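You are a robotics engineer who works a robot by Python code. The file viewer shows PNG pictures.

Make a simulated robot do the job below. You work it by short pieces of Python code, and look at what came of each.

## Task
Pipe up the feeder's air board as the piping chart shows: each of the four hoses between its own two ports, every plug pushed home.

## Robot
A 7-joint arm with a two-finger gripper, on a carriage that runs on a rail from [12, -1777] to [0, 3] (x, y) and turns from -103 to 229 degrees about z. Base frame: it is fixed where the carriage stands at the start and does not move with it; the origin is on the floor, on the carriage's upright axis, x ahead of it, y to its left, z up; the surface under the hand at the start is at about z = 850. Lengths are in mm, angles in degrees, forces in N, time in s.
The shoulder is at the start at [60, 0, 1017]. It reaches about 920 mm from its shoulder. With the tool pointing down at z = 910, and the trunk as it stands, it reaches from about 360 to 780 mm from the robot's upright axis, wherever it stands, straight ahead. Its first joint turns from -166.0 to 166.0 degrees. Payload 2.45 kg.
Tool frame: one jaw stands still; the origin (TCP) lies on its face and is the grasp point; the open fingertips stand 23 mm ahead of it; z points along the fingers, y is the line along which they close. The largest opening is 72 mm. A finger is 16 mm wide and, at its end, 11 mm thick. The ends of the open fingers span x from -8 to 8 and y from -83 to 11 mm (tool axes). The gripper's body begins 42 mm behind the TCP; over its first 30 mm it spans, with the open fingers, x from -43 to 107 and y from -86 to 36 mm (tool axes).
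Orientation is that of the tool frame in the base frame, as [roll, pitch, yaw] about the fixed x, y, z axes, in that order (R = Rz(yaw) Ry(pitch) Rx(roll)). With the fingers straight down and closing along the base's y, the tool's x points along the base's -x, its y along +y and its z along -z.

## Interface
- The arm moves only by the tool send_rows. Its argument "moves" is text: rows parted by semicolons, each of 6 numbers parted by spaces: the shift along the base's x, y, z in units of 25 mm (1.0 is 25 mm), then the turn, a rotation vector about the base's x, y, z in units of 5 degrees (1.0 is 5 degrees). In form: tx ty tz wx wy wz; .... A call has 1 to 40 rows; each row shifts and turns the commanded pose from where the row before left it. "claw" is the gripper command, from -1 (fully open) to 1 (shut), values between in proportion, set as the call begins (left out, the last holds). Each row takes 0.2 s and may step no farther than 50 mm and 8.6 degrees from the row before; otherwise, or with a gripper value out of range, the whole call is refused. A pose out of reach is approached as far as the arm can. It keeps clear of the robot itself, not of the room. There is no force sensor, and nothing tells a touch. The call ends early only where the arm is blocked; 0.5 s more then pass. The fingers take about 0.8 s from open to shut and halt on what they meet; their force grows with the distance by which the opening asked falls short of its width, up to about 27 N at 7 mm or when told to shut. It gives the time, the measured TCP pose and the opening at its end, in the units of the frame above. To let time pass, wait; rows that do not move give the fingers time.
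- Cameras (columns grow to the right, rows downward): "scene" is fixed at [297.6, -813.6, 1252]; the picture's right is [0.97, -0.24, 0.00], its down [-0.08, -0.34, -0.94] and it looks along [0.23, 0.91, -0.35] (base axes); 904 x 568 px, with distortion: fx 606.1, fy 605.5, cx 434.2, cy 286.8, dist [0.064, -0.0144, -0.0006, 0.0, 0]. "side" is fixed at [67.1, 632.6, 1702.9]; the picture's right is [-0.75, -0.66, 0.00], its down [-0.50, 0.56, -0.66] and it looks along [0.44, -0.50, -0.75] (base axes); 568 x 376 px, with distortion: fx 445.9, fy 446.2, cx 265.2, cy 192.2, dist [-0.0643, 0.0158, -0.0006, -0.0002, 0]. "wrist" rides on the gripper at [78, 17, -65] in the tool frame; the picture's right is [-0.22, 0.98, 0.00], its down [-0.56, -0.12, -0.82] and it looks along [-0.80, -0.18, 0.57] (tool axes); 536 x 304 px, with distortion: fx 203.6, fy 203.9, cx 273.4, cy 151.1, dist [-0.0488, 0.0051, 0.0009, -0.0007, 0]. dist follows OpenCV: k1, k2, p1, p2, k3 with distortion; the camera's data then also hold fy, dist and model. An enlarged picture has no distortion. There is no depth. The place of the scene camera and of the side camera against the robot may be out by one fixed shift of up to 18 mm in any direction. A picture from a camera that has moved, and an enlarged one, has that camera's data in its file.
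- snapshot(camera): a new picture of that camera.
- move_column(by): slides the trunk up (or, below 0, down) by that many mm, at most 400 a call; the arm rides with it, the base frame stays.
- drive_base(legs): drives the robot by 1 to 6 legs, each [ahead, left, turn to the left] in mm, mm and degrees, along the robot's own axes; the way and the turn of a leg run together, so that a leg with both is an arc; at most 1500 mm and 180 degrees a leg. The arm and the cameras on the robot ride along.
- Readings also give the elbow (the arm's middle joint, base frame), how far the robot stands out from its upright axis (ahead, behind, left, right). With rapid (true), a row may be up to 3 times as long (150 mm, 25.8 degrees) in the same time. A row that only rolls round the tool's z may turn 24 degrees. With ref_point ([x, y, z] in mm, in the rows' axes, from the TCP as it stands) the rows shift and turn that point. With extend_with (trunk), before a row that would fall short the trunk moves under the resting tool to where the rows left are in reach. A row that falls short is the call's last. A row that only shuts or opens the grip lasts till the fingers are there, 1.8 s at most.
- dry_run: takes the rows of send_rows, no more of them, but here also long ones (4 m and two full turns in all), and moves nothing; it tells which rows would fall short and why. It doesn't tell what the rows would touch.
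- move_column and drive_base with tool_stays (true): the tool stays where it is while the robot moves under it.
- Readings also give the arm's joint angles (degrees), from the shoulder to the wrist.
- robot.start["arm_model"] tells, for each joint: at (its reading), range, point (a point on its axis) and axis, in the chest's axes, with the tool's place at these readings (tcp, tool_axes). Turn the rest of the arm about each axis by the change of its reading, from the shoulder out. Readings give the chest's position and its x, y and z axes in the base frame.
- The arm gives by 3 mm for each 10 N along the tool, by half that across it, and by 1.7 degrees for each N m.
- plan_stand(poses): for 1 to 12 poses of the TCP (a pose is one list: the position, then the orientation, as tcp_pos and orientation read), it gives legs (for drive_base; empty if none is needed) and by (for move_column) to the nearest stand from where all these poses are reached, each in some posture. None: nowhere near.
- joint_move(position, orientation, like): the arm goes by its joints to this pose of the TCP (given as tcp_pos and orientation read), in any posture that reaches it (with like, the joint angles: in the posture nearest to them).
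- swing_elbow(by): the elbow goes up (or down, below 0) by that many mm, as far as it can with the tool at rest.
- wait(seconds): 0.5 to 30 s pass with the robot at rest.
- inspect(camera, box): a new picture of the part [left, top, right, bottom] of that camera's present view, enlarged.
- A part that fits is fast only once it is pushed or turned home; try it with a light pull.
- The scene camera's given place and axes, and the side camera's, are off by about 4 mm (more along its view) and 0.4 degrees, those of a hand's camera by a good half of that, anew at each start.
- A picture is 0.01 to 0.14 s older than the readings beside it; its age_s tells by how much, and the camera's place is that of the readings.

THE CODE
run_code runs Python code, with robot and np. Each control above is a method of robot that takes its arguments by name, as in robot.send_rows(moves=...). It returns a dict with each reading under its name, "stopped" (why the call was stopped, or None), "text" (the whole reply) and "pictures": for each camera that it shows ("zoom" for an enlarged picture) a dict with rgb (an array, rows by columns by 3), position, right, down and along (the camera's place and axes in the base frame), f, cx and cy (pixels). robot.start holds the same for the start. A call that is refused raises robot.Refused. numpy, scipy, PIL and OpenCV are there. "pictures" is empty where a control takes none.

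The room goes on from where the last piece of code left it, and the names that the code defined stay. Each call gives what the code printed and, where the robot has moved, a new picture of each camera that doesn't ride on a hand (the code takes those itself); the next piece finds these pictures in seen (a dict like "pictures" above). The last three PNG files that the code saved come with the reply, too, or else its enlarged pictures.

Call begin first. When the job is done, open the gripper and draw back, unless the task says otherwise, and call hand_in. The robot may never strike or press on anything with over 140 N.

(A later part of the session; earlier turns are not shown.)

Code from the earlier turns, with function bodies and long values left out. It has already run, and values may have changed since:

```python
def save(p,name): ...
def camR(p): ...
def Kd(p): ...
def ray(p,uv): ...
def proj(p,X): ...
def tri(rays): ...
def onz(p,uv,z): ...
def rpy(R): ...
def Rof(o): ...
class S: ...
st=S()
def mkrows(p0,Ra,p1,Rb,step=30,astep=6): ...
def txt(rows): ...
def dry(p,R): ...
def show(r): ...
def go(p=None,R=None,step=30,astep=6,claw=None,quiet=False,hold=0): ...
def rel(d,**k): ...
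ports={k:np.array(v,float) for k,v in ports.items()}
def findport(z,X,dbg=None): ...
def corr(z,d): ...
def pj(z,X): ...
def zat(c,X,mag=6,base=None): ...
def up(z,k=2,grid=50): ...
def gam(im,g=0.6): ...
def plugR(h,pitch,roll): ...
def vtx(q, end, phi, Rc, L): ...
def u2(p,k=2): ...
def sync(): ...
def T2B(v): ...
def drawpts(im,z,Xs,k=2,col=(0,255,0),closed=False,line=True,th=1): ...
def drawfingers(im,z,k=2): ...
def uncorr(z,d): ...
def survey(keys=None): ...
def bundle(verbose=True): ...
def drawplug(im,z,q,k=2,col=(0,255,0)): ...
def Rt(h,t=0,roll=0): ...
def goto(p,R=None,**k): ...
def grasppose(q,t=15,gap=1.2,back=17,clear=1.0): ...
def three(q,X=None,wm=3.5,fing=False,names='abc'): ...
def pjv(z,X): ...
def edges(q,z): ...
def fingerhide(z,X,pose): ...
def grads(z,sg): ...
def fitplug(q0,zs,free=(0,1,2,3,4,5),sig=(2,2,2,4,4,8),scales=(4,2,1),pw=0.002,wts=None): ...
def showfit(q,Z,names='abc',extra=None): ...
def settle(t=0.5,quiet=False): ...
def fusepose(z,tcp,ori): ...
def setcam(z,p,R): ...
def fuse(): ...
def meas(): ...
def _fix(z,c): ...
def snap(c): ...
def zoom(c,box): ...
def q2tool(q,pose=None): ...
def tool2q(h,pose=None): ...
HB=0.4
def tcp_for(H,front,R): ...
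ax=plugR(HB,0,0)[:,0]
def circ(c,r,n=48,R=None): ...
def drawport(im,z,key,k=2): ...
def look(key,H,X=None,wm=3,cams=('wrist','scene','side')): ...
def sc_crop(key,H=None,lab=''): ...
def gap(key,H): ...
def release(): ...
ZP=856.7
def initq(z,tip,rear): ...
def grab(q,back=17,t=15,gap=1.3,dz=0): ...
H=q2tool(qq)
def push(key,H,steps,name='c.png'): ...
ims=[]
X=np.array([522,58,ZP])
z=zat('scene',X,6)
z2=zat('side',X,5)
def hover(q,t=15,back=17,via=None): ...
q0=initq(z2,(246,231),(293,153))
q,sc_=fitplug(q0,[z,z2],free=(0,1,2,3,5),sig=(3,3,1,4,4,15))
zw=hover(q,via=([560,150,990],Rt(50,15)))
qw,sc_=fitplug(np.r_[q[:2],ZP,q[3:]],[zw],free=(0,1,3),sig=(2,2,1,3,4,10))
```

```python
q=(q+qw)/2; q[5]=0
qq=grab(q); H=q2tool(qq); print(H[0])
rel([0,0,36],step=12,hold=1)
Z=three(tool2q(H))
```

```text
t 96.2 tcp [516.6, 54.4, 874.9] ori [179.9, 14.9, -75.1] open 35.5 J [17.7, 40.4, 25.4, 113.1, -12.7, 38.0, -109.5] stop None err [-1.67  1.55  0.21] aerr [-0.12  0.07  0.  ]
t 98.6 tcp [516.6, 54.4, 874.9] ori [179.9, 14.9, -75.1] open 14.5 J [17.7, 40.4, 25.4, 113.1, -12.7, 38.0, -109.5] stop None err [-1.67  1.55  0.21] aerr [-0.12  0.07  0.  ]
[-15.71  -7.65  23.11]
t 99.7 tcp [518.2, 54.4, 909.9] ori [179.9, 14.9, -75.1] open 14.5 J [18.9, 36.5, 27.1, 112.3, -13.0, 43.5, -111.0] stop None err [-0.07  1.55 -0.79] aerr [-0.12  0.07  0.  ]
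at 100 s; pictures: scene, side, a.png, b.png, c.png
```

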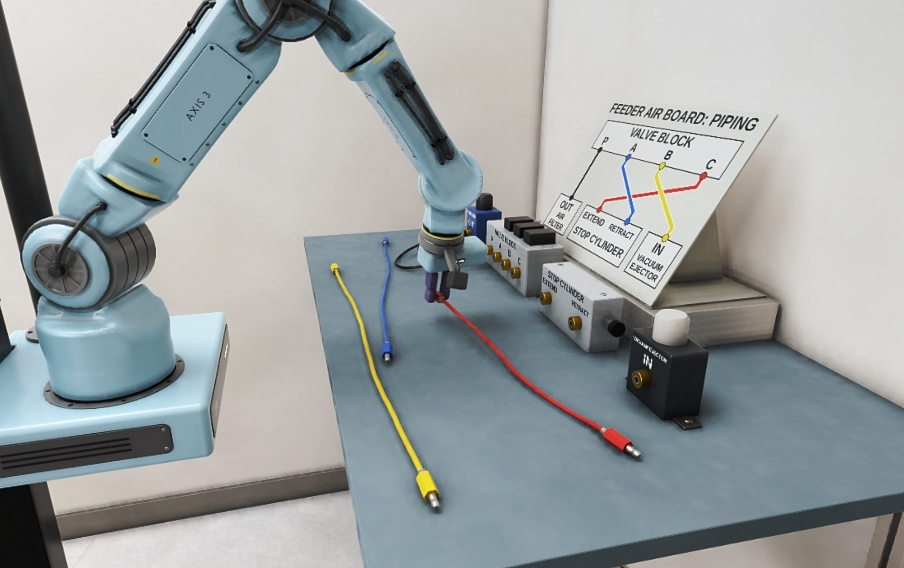

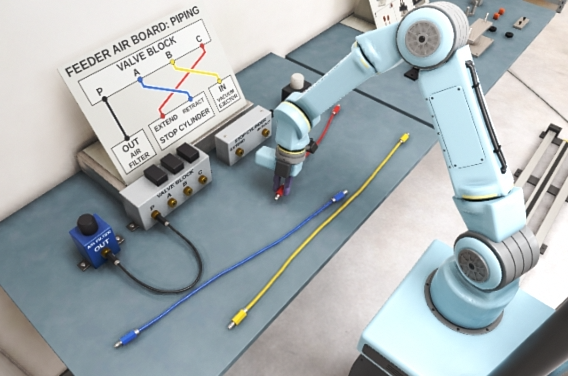

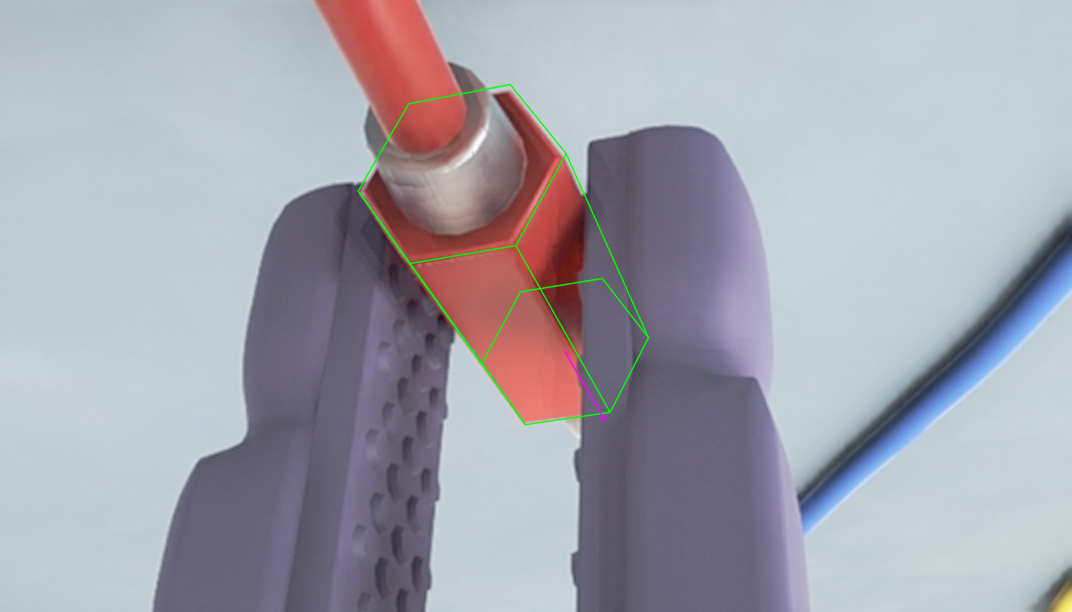

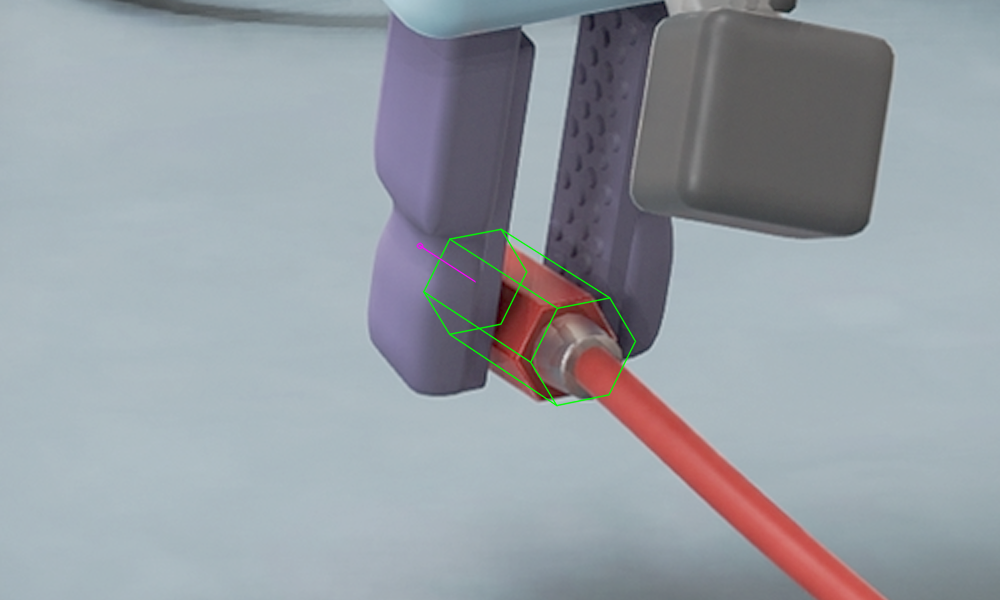

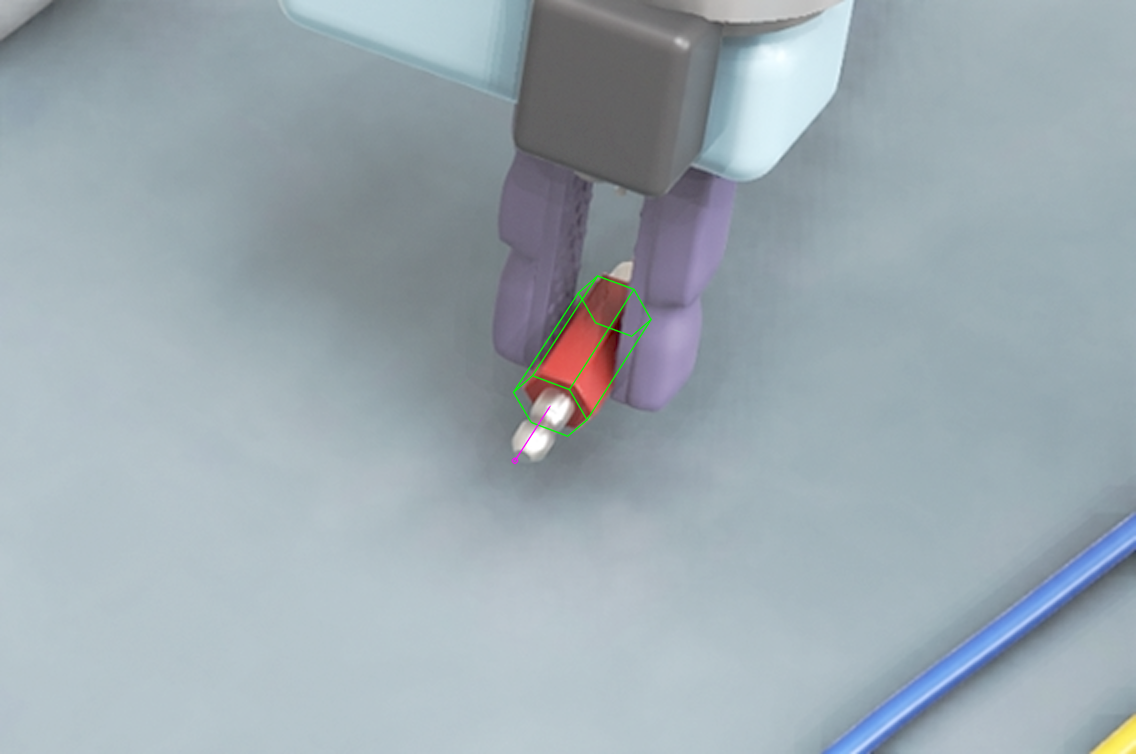

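```python
st.p=st.p+np.array([-0.3,0.9,0.4])
go([550,140,912],Rt(55,15),step=14,astep=5,quiet=True)
R=Rt(HB,15); pt=tcp_for(H,ports['C']-ax*45,R)
go(pt,R,step=14,astep=5,quiet=True)
go(pt+ax*23,R,step=8,hold=2)
Z=look('C',H,cams=('wrist','scene'))
```

```text
t 105.8 tcp [645.4, 164.1, 903.9] ori [179.8, 14.9, -179.8] open 14.5 J [-31.5, 45.9, -23.0, 91.8, 13.8, 37.1, -11.1] stop None err [-0.35 -0.14 -0.76] aerr [ 0.19  0.1  -0.15]
front face rel. port [-22.29   0.08  -0.87] angles [0.25 0.09 0.11]
at 106 s; pictures: scene, side, a.png, b.png
```

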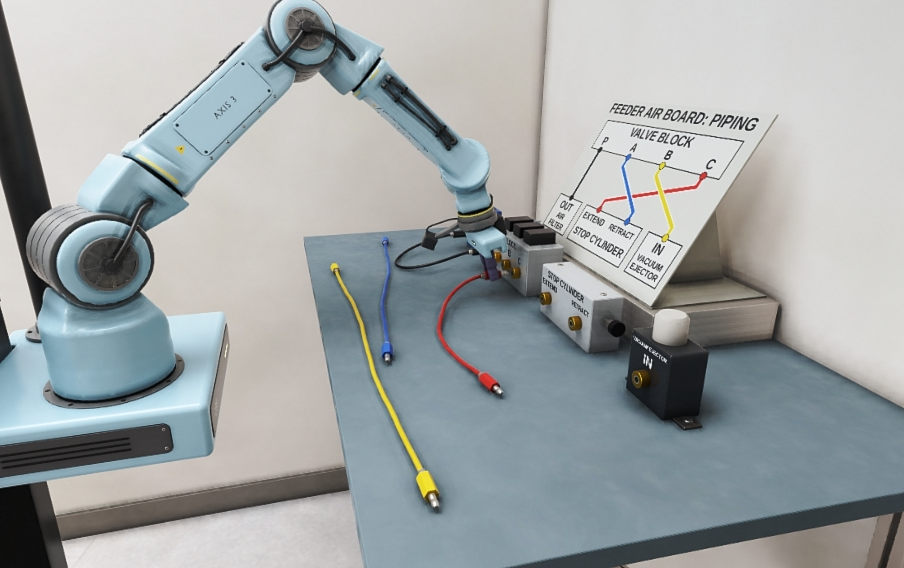

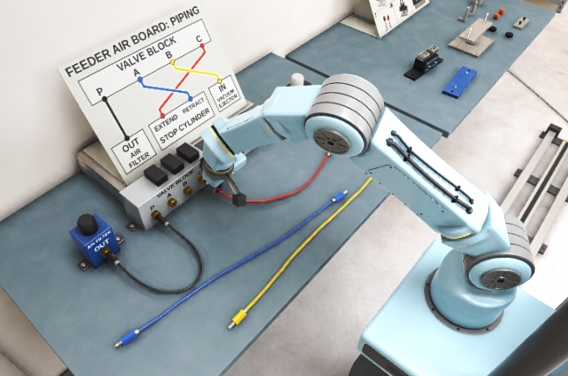

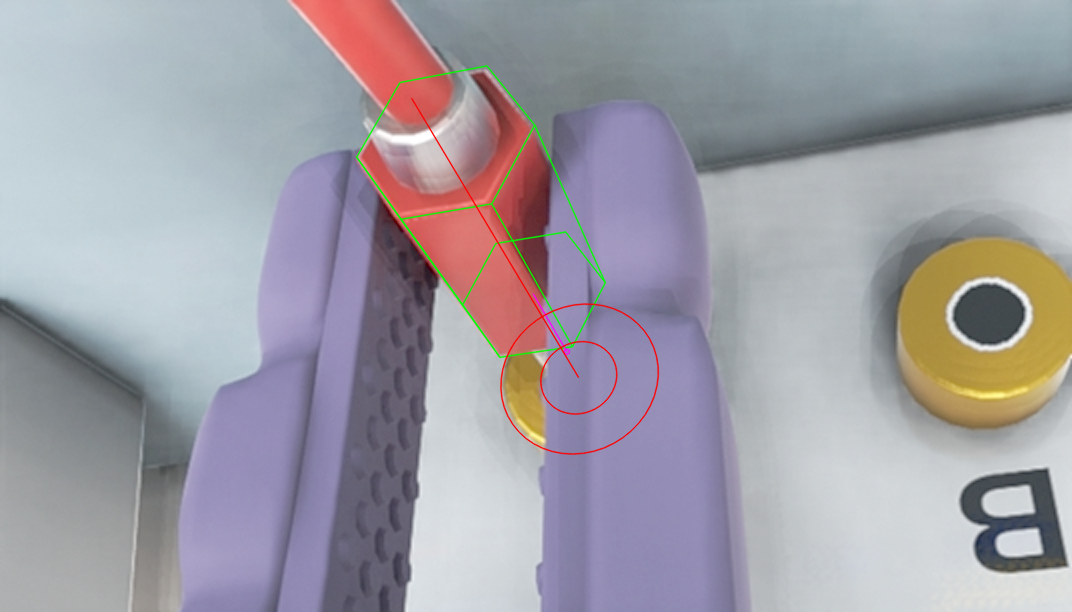

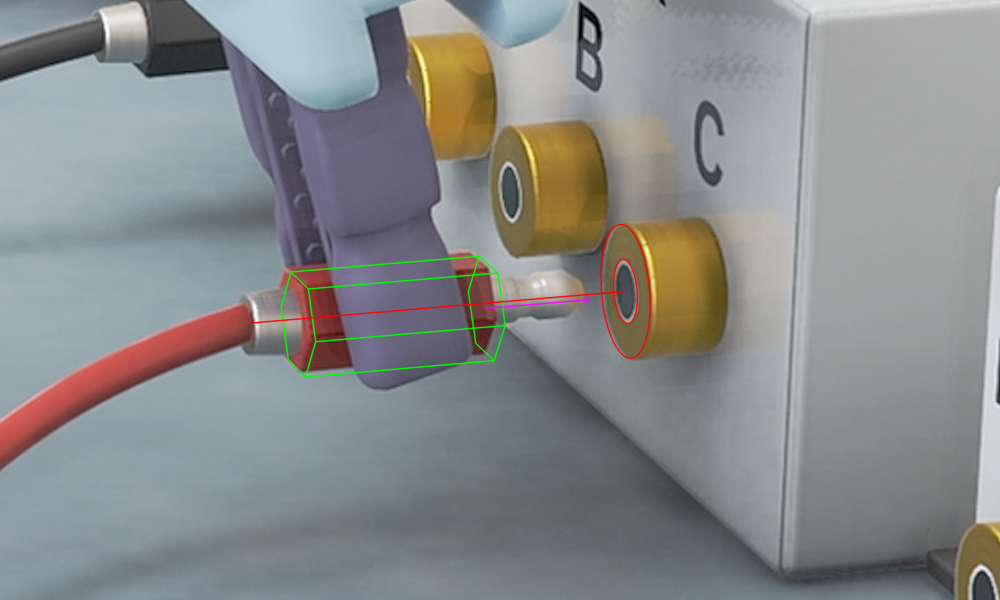

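```python
rel(ax*3+[0,0,-0.5],quiet=True)
push('C',H,(11,9,4))
```

```text
t 108.0 tcp [659.1, 163.2, 902.9] ori [179.9, 14.8, -179.9] open 14.5 J [-30.8, 47.4, -23.1, 88.5, 12.9, 39.4, -11.3] stop None err [-0.65 -1.14 -1.26] aerr [ 0.1   0.2  -0.27]
  gap [-9.13 -0.92 -1.74]
t 109.5 tcp [665.6, 163.9, 903.8] ori [179.7, 14.5, -180.0] open 14.5 J [-30.2, 48.3, -23.1, 86.4, 12.3, 41.2, -11.5] stop None err [-3.15 -0.5  -0.36] aerr [ 0.29  0.5  -0.32]
  gap [-2.42 -0.23 -0.79]
t 110.4 tcp [668.9, 164.0, 903.0] ori [179.8, 14.5, -180.0] open 14.5 J [-30.0, 48.8, -23.1, 85.4, 12.1, 41.8, -11.5] stop None err [-3.85 -0.43 -1.16] aerr [ 0.19  0.5  -0.35]
  gap [ 1.4  -0.26 -1.73]
at 110 s; pictures: scene, side, c.png
```

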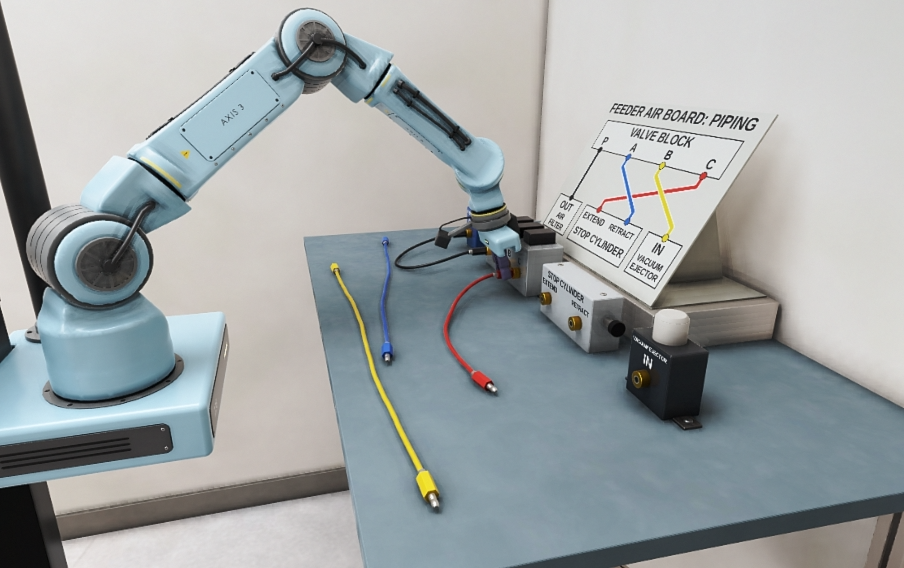

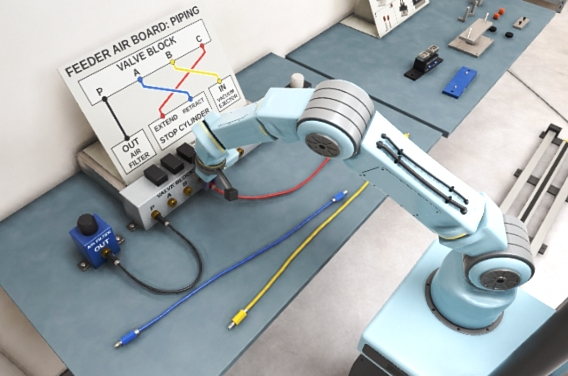

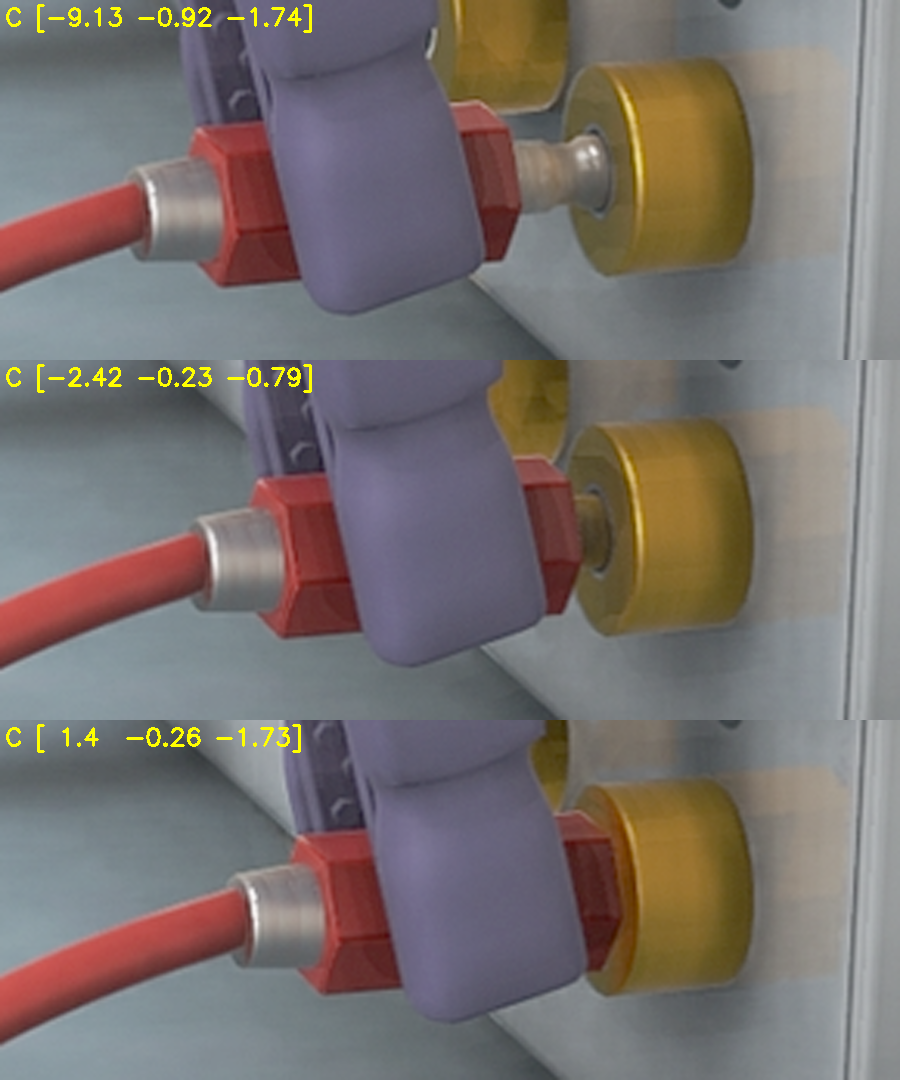

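```python
push('C',H,(2.2,-8.3,2.5))
```

```text
t 111.3 tcp [669.3, 164.0, 903.1] ori [179.8, 14.2, 179.9] open 14.5 J [-29.9, 48.9, -23.1, 85.0, 11.9, 42.3, -11.6] stop None err [-5.65 -0.45 -1.06] aerr [ 0.19  0.8  -0.45]
  gap [ 1.21 -0.6  -1.31]
t 112.8 tcp [668.9, 163.8, 902.6] ori [179.8, 15.3, -179.8] open 14.5 J [-30.0, 48.3, -22.8, 86.3, 12.5, 40.2, -11.6] stop None err [ 2.25 -0.59 -1.56] aerr [ 0.19 -0.3  -0.15]
  gap [ 1.02 -0.24 -1.59]
t 113.7 tcp [669.0, 163.8, 902.7] ori [179.9, 15.2, -179.9] open 14.5 J [-30.0, 48.5, -22.9, 86.1, 12.4, 40.6, -11.5] stop None err [-0.15 -0.61 -1.46] aerr [ 0.1  -0.2  -0.27]
  gap [ 1.44 -0.32 -0.73]
at 114 s; pictures: scene, side, c.png
```

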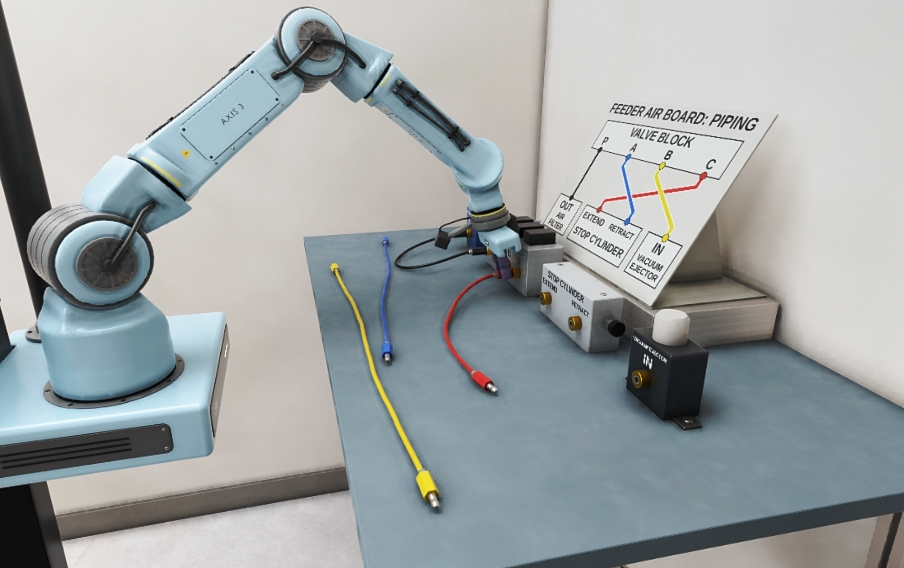

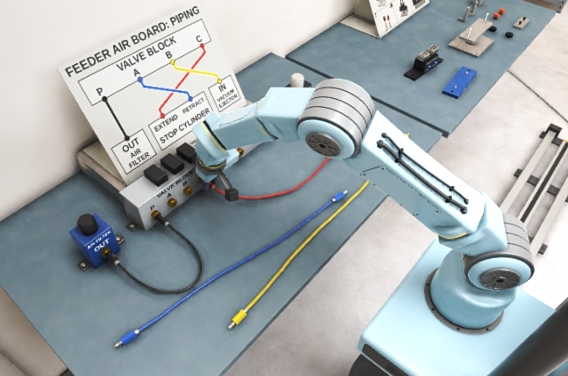

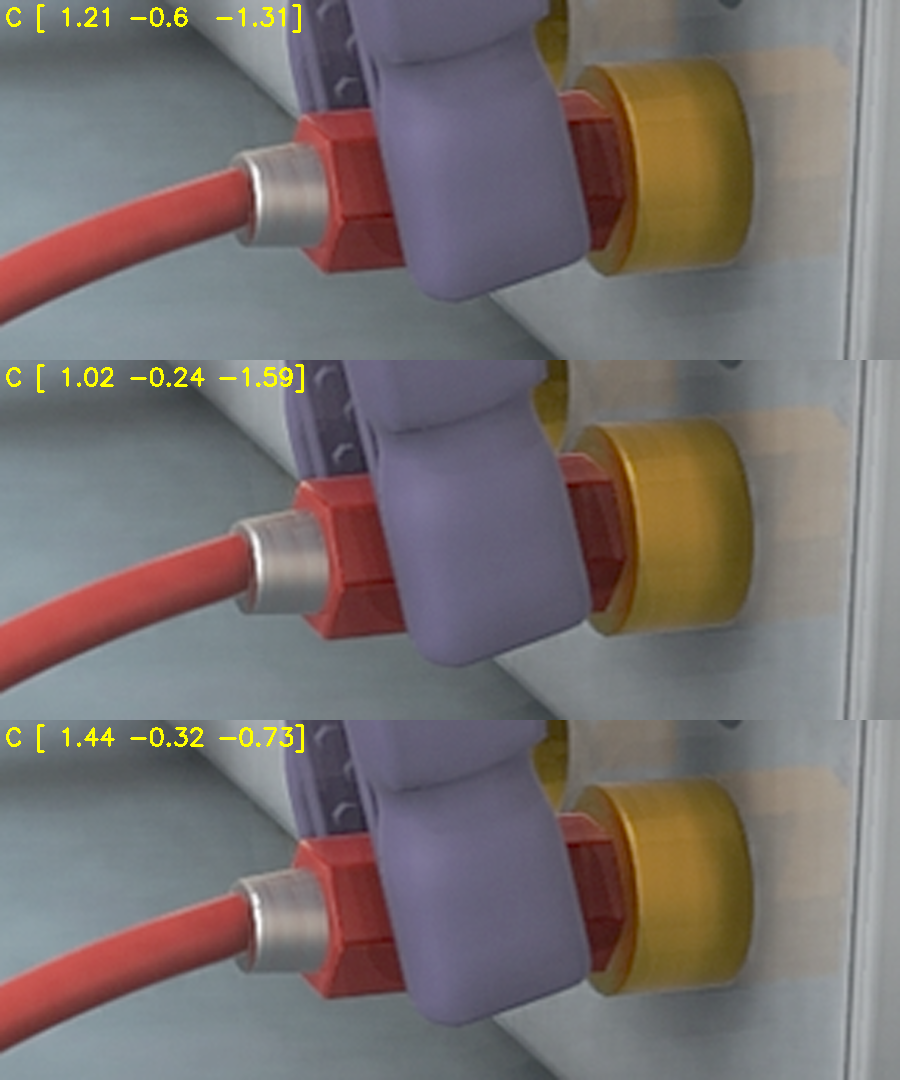

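```python
release()
go([590,150,990],Rt(0,15),claw=0)
save(sc_crop('C',lab='released'),'c.png')
X=onz(snap('scene'),(482,380),ZP); print(X)
z=zat('scene',X,6); save(gam(z['rgb']),'a.png')
```

```text
t 117.4 tcp [636.3, 167.1, 956.9] ori [179.9, 15.2, -179.9] open 26.1 J [-33.7, 40.8, -25.2, 91.5, 9.2, 43.3, -10.2] stop None err [-1.36 -0.76 -1.41] aerr [ 0.1  -0.2  -0.27]
t 118.2 tcp [589.1, 149.6, 987.9] ori [179.9, 15.2, -179.9] open 35.7 J [-36.3, 32.3, -27.0, 101.5, 7.5, 41.2, -9.6] stop None err [-0.9 -0.4 -2.1] aerr [ 0.1  -0.2   0.13]
[ 527.45 -160.39  856.7 ]
at 118 s; pictures: scene, side, c.png, a.png
```

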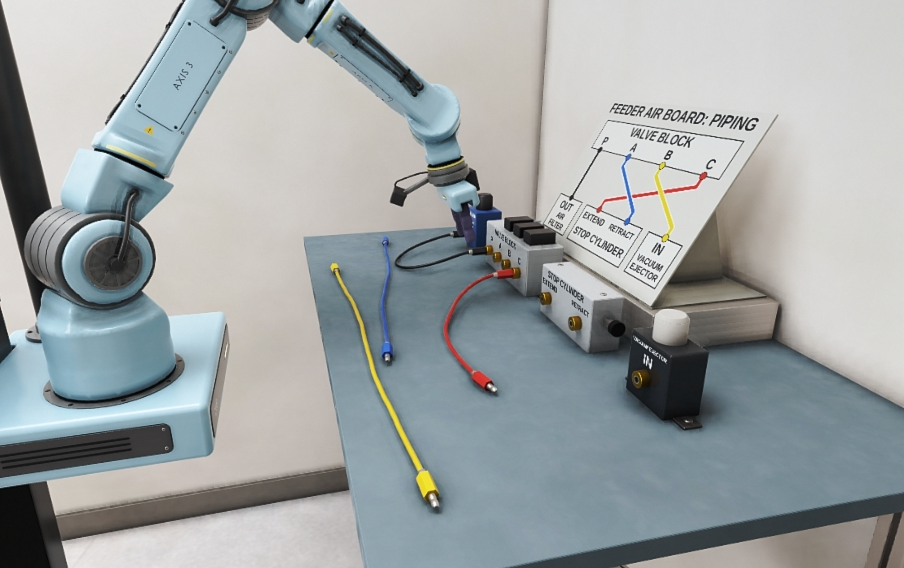

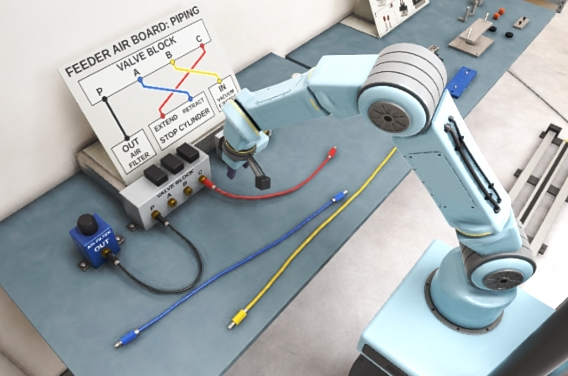

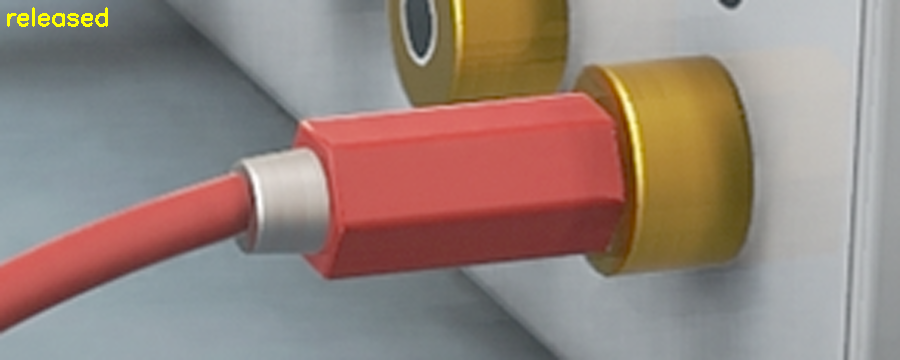

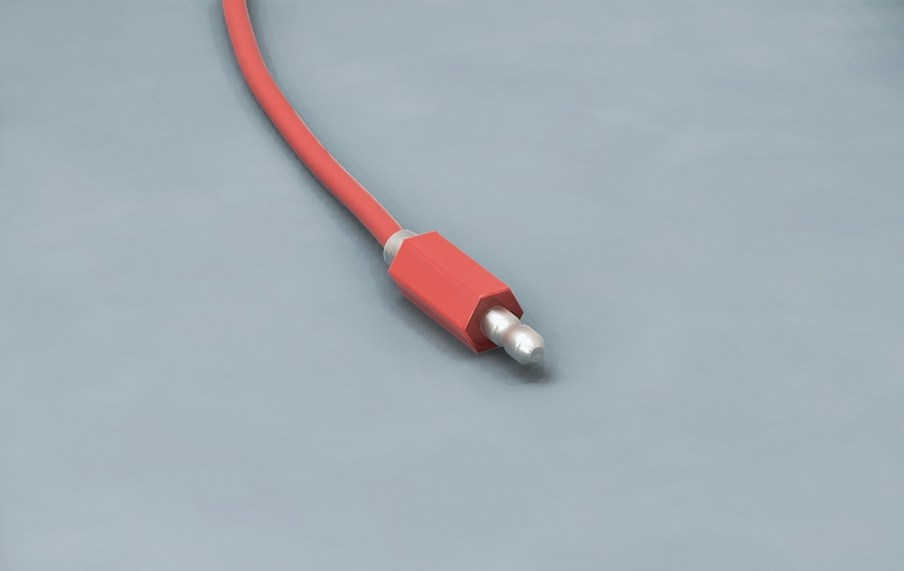

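```python
st.p=st.p+np.array([-0.5,-0.4,-0.8])
z2=zat('side',X,5)
q0=initq(z,(537,354),(400,246)); print(q0)
q,sc_=fitplug(q0,[z,z2],free=(0,1,2,3,5),sig=(3,3,1,4,4,15)); print(q,sc_)
zw=hover(q)
qw,sc_=fitplug(np.r_[q[:2],ZP,q[3:]],[zw],free=(0,1,3),sig=(2,2,1,3,4,10)); print(qw,sc_)
showfit(qw,{'wrist':zw,'scene':z})
```

```text
len 53.98302224683445
[ 531.49 -177.09  856.7   -75.21    0.      0.  ]
[ 531.9  -175.92  855.74  -74.9     0.     -0.55] 0.25494912630949657
[ 535.17 -152.41  874.79]
t 122.0 tcp [540.5, -152.2, 903.0] ori [179.9, 15.2, 104.9] open 35.7 J [-19.2, 44.4, -45.7, 110.6, 25.1, 36.3, 21.7] stop None err [ 0.5  -1.09  0.21] aerr [-0.17 -0.15 -0.17]
[ 533.29 -175.9   856.7   -74.45    0.     -0.55] 0.2872761140696346
at 122 s; pictures: scene, side, a.png, b.png
```

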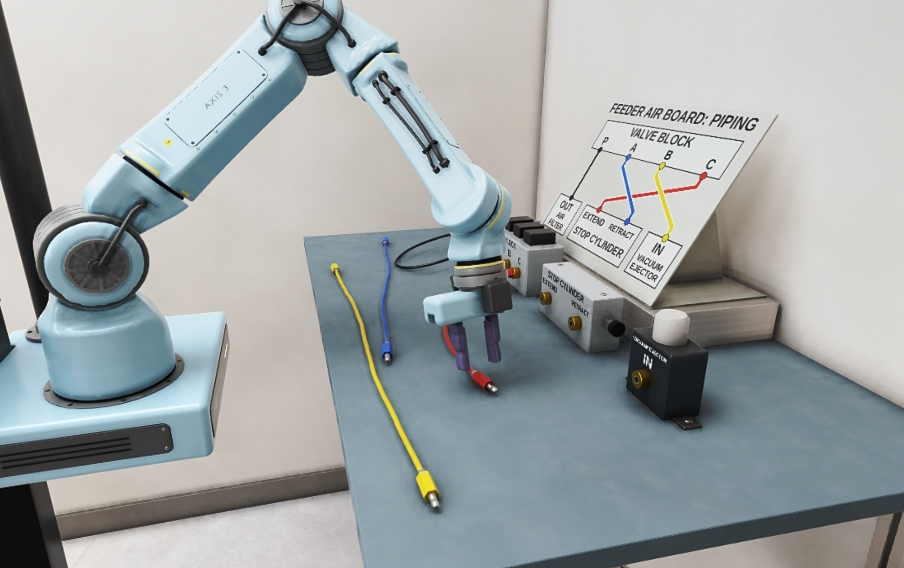

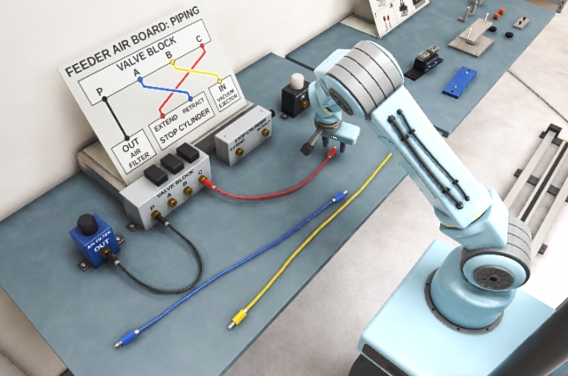

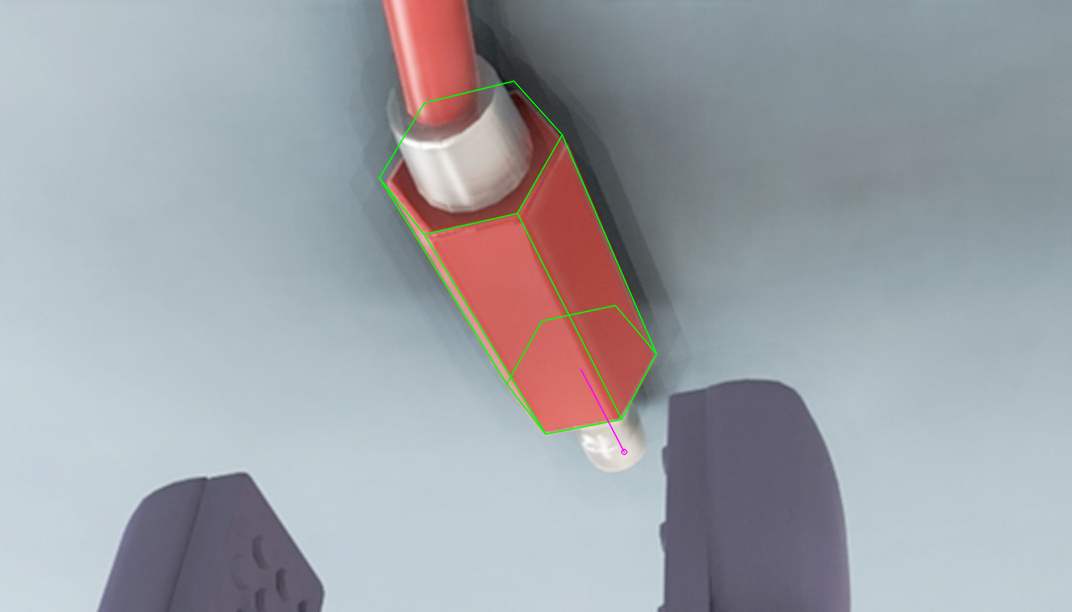

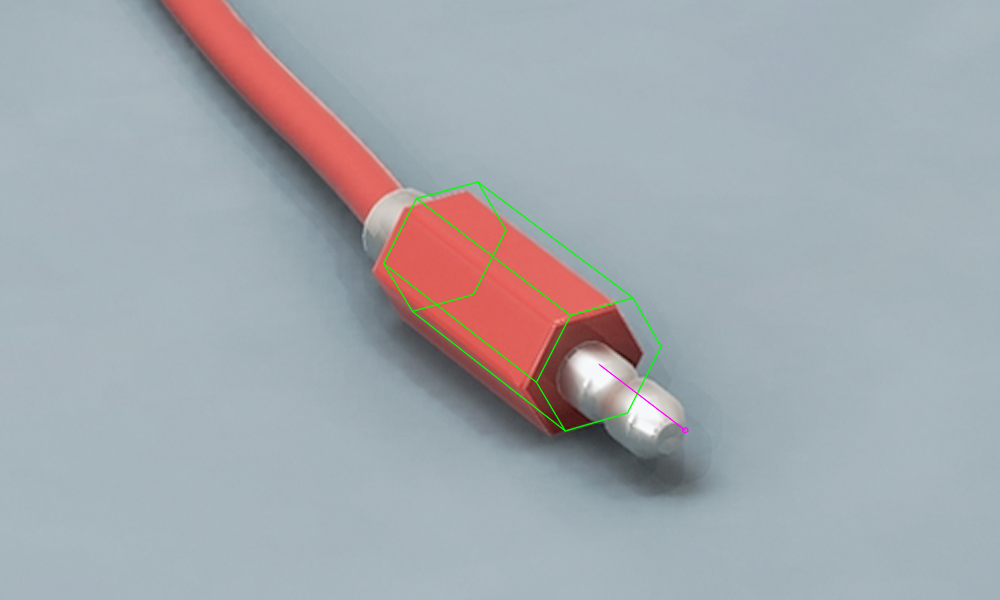

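```python
q=(q*0.35+qw*0.65); q[5]=0
qq=grab(q,back=17.5); H=q2tool(qq); print(H[0])
assert 13<st.last['opening']<16
rel([0,8,36],step=12,quiet=True)
go([570,-60,912],Rt(-40,15),step=14,astep=5,quiet=True)
R=Rt(HB,15); pt=tcp_for(H,ports['EXT']-ax*45,R)
go(pt,R,step=14,astep=5,quiet=True)
go(pt+ax*23,R,step=8,hold=2)
Z=look('EXT',H,cams=('wrist','scene'))
```

```text
t 124.3 tcp [537.4, -152.0, 875.2] ori [179.9, 14.9, 105.5] open 35.7 J [-17.0, 46.3, -42.2, 111.8, 28.7, 31.6, 20.8] stop None err [ 1.47 -0.1   0.51] aerr [ 0.12 -0.07  0.14]
t 126.7 tcp [537.4, -152.0, 875.2] ori [179.9, 14.9, 105.5] open 14.3 J [-17.0, 46.3, -42.2, 111.8, 28.7, 31.6, 20.8] stop None err [ 1.47 -0.1   0.51] aerr [ 0.12 -0.07  0.14]
[-16.17  -7.55  22.94]
t 133.2 tcp [646.7, 31.1, 901.3] ori [179.7, 14.7, -179.6] open 14.3 J [-12.9, 42.3, -14.5, 96.9, 11.3, 32.6, -21.6] stop None err [ 0.31 -0.24 -3.02] aerr [0.29 0.3  0.08]
front face rel. port [-22.02  -0.44  -2.59] angles [ 0.34 -0.22  0.13]
at 133 s; pictures: scene, side, a.png, b.png
```

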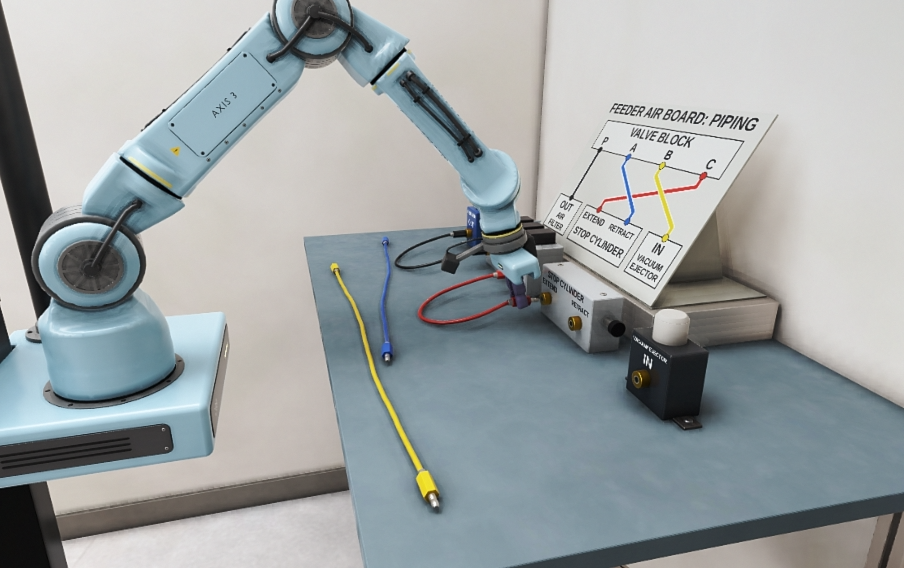

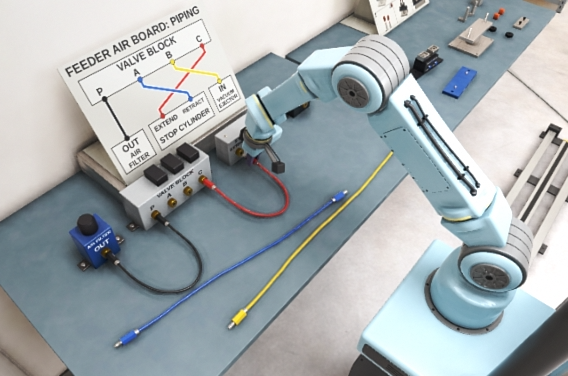

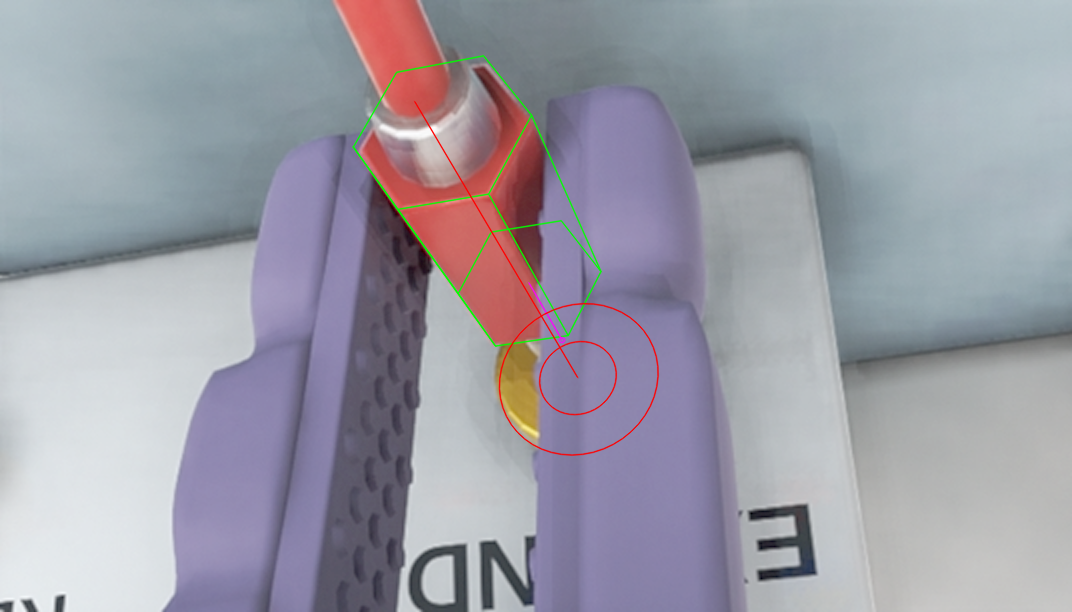

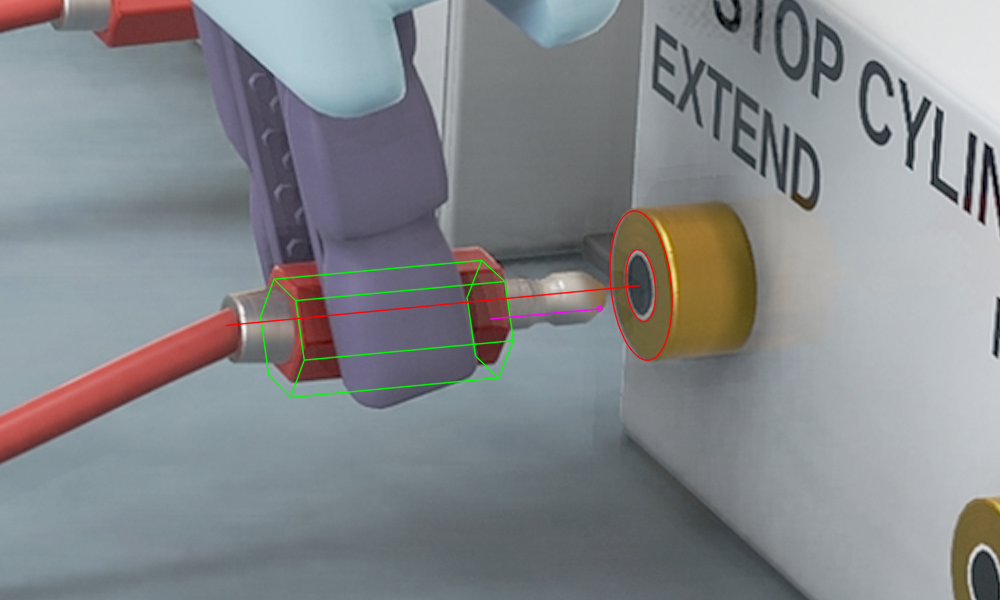

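```python
rel(ax*3+[0,0,0.7],quiet=True)
push('EXT',H,(11,9,4))
```

```text
t 135.4 tcp [659.3, 30.8, 904.6] ori [179.9, 14.5, -179.6] open 14.3 J [-12.8, 43.7, -14.8, 93.7, 10.4, 35.1, -21.6] stop None err [-1.09 -0.64 -0.42] aerr [0.09 0.5  0.03]
  gap [-9.17  0.17 -0.14]
t 136.9 tcp [666.7, 30.4, 904.8] ori [179.7, 14.3, -179.7] open 14.3 J [-12.7, 44.6, -15.0, 91.6, 9.8, 36.8, -21.7] stop None err [-2.69 -1.1  -0.22] aerr [ 0.29  0.7  -0.02]
  gap [-2.3  -0.58  0.14]
t 137.8 tcp [667.9, 30.9, 904.8] ori [179.7, 14.2, -179.7] open 14.3 J [-12.6, 45.0, -15.0, 90.9, 9.6, 37.4, -21.7] stop None err [-5.49 -0.63 -0.22] aerr [ 0.29  0.8  -0.02]
  gap [-0.61 -0.71 -0.31]
at 138 s; pictures: scene, side, c.png
```

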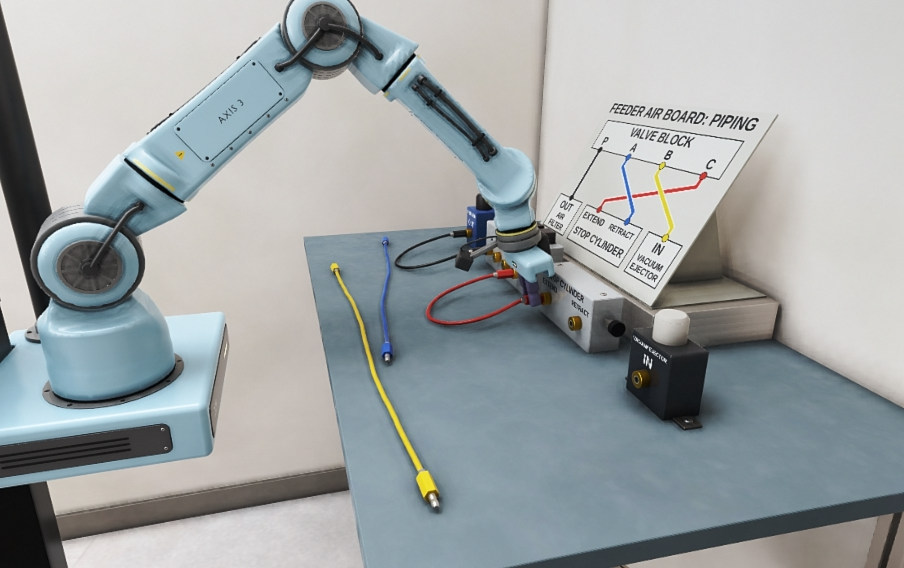

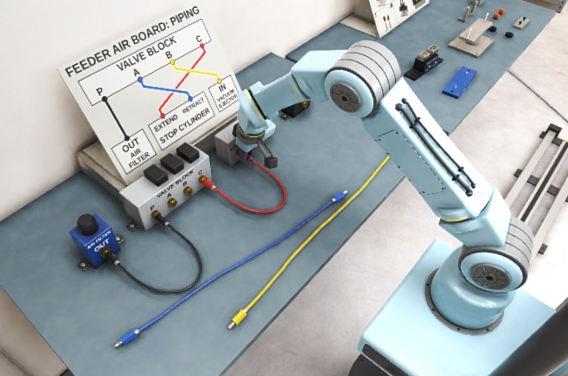

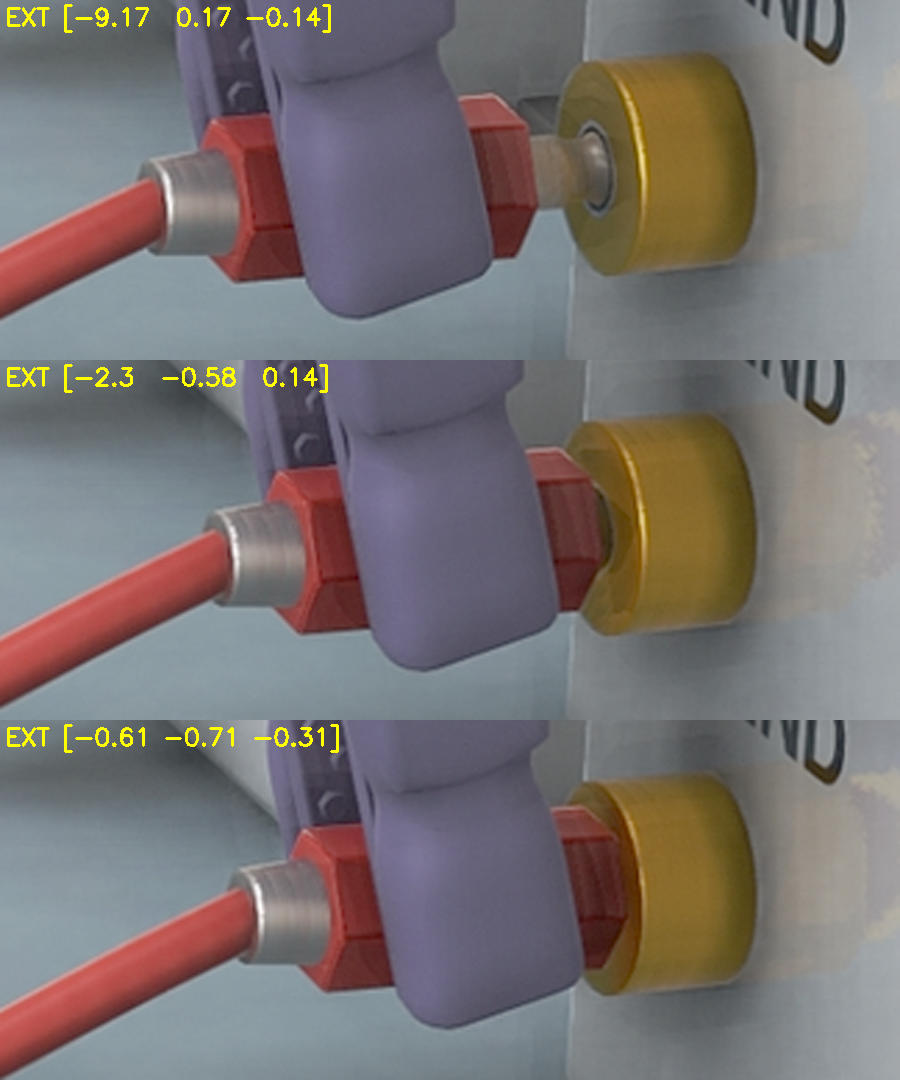

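```python
push('EXT',H,(2,-9.5,2.7))
```

```text
t 138.7 tcp [668.2, 30.9, 904.8] ori [179.8, 13.8, 179.9] open 14.3 J [-12.7, 45.2, -15.2, 90.5, 9.3, 38.1, -21.6] stop None err [-7.19 -0.64 -0.22] aerr [ 0.19  1.2  -0.45]
  gap [ 0.31 -0.4  -0.16]
t 140.2 tcp [668.4, 31.0, 904.2] ori [179.9, 15.0, -179.6] open 14.3 J [-12.4, 44.5, -14.6, 92.0, 10.1, 35.6, -21.8] stop None err [ 2.51 -0.48 -0.82] aerr [0.1  0.   0.03]
  gap [ 0.77 -0.49 -0.84]
t 141.1 tcp [668.5, 31.1, 904.4] ori [179.9, 14.7, -179.6] open 14.3 J [-12.5, 44.7, -14.8, 91.5, 9.8, 36.3, -21.7] stop None err [-0.09 -0.39 -0.62] aerr [0.09 0.3  0.03]
  gap [ 0.07 -0.46 -0.2 ]
at 141 s; pictures: scene, side, c.png
```

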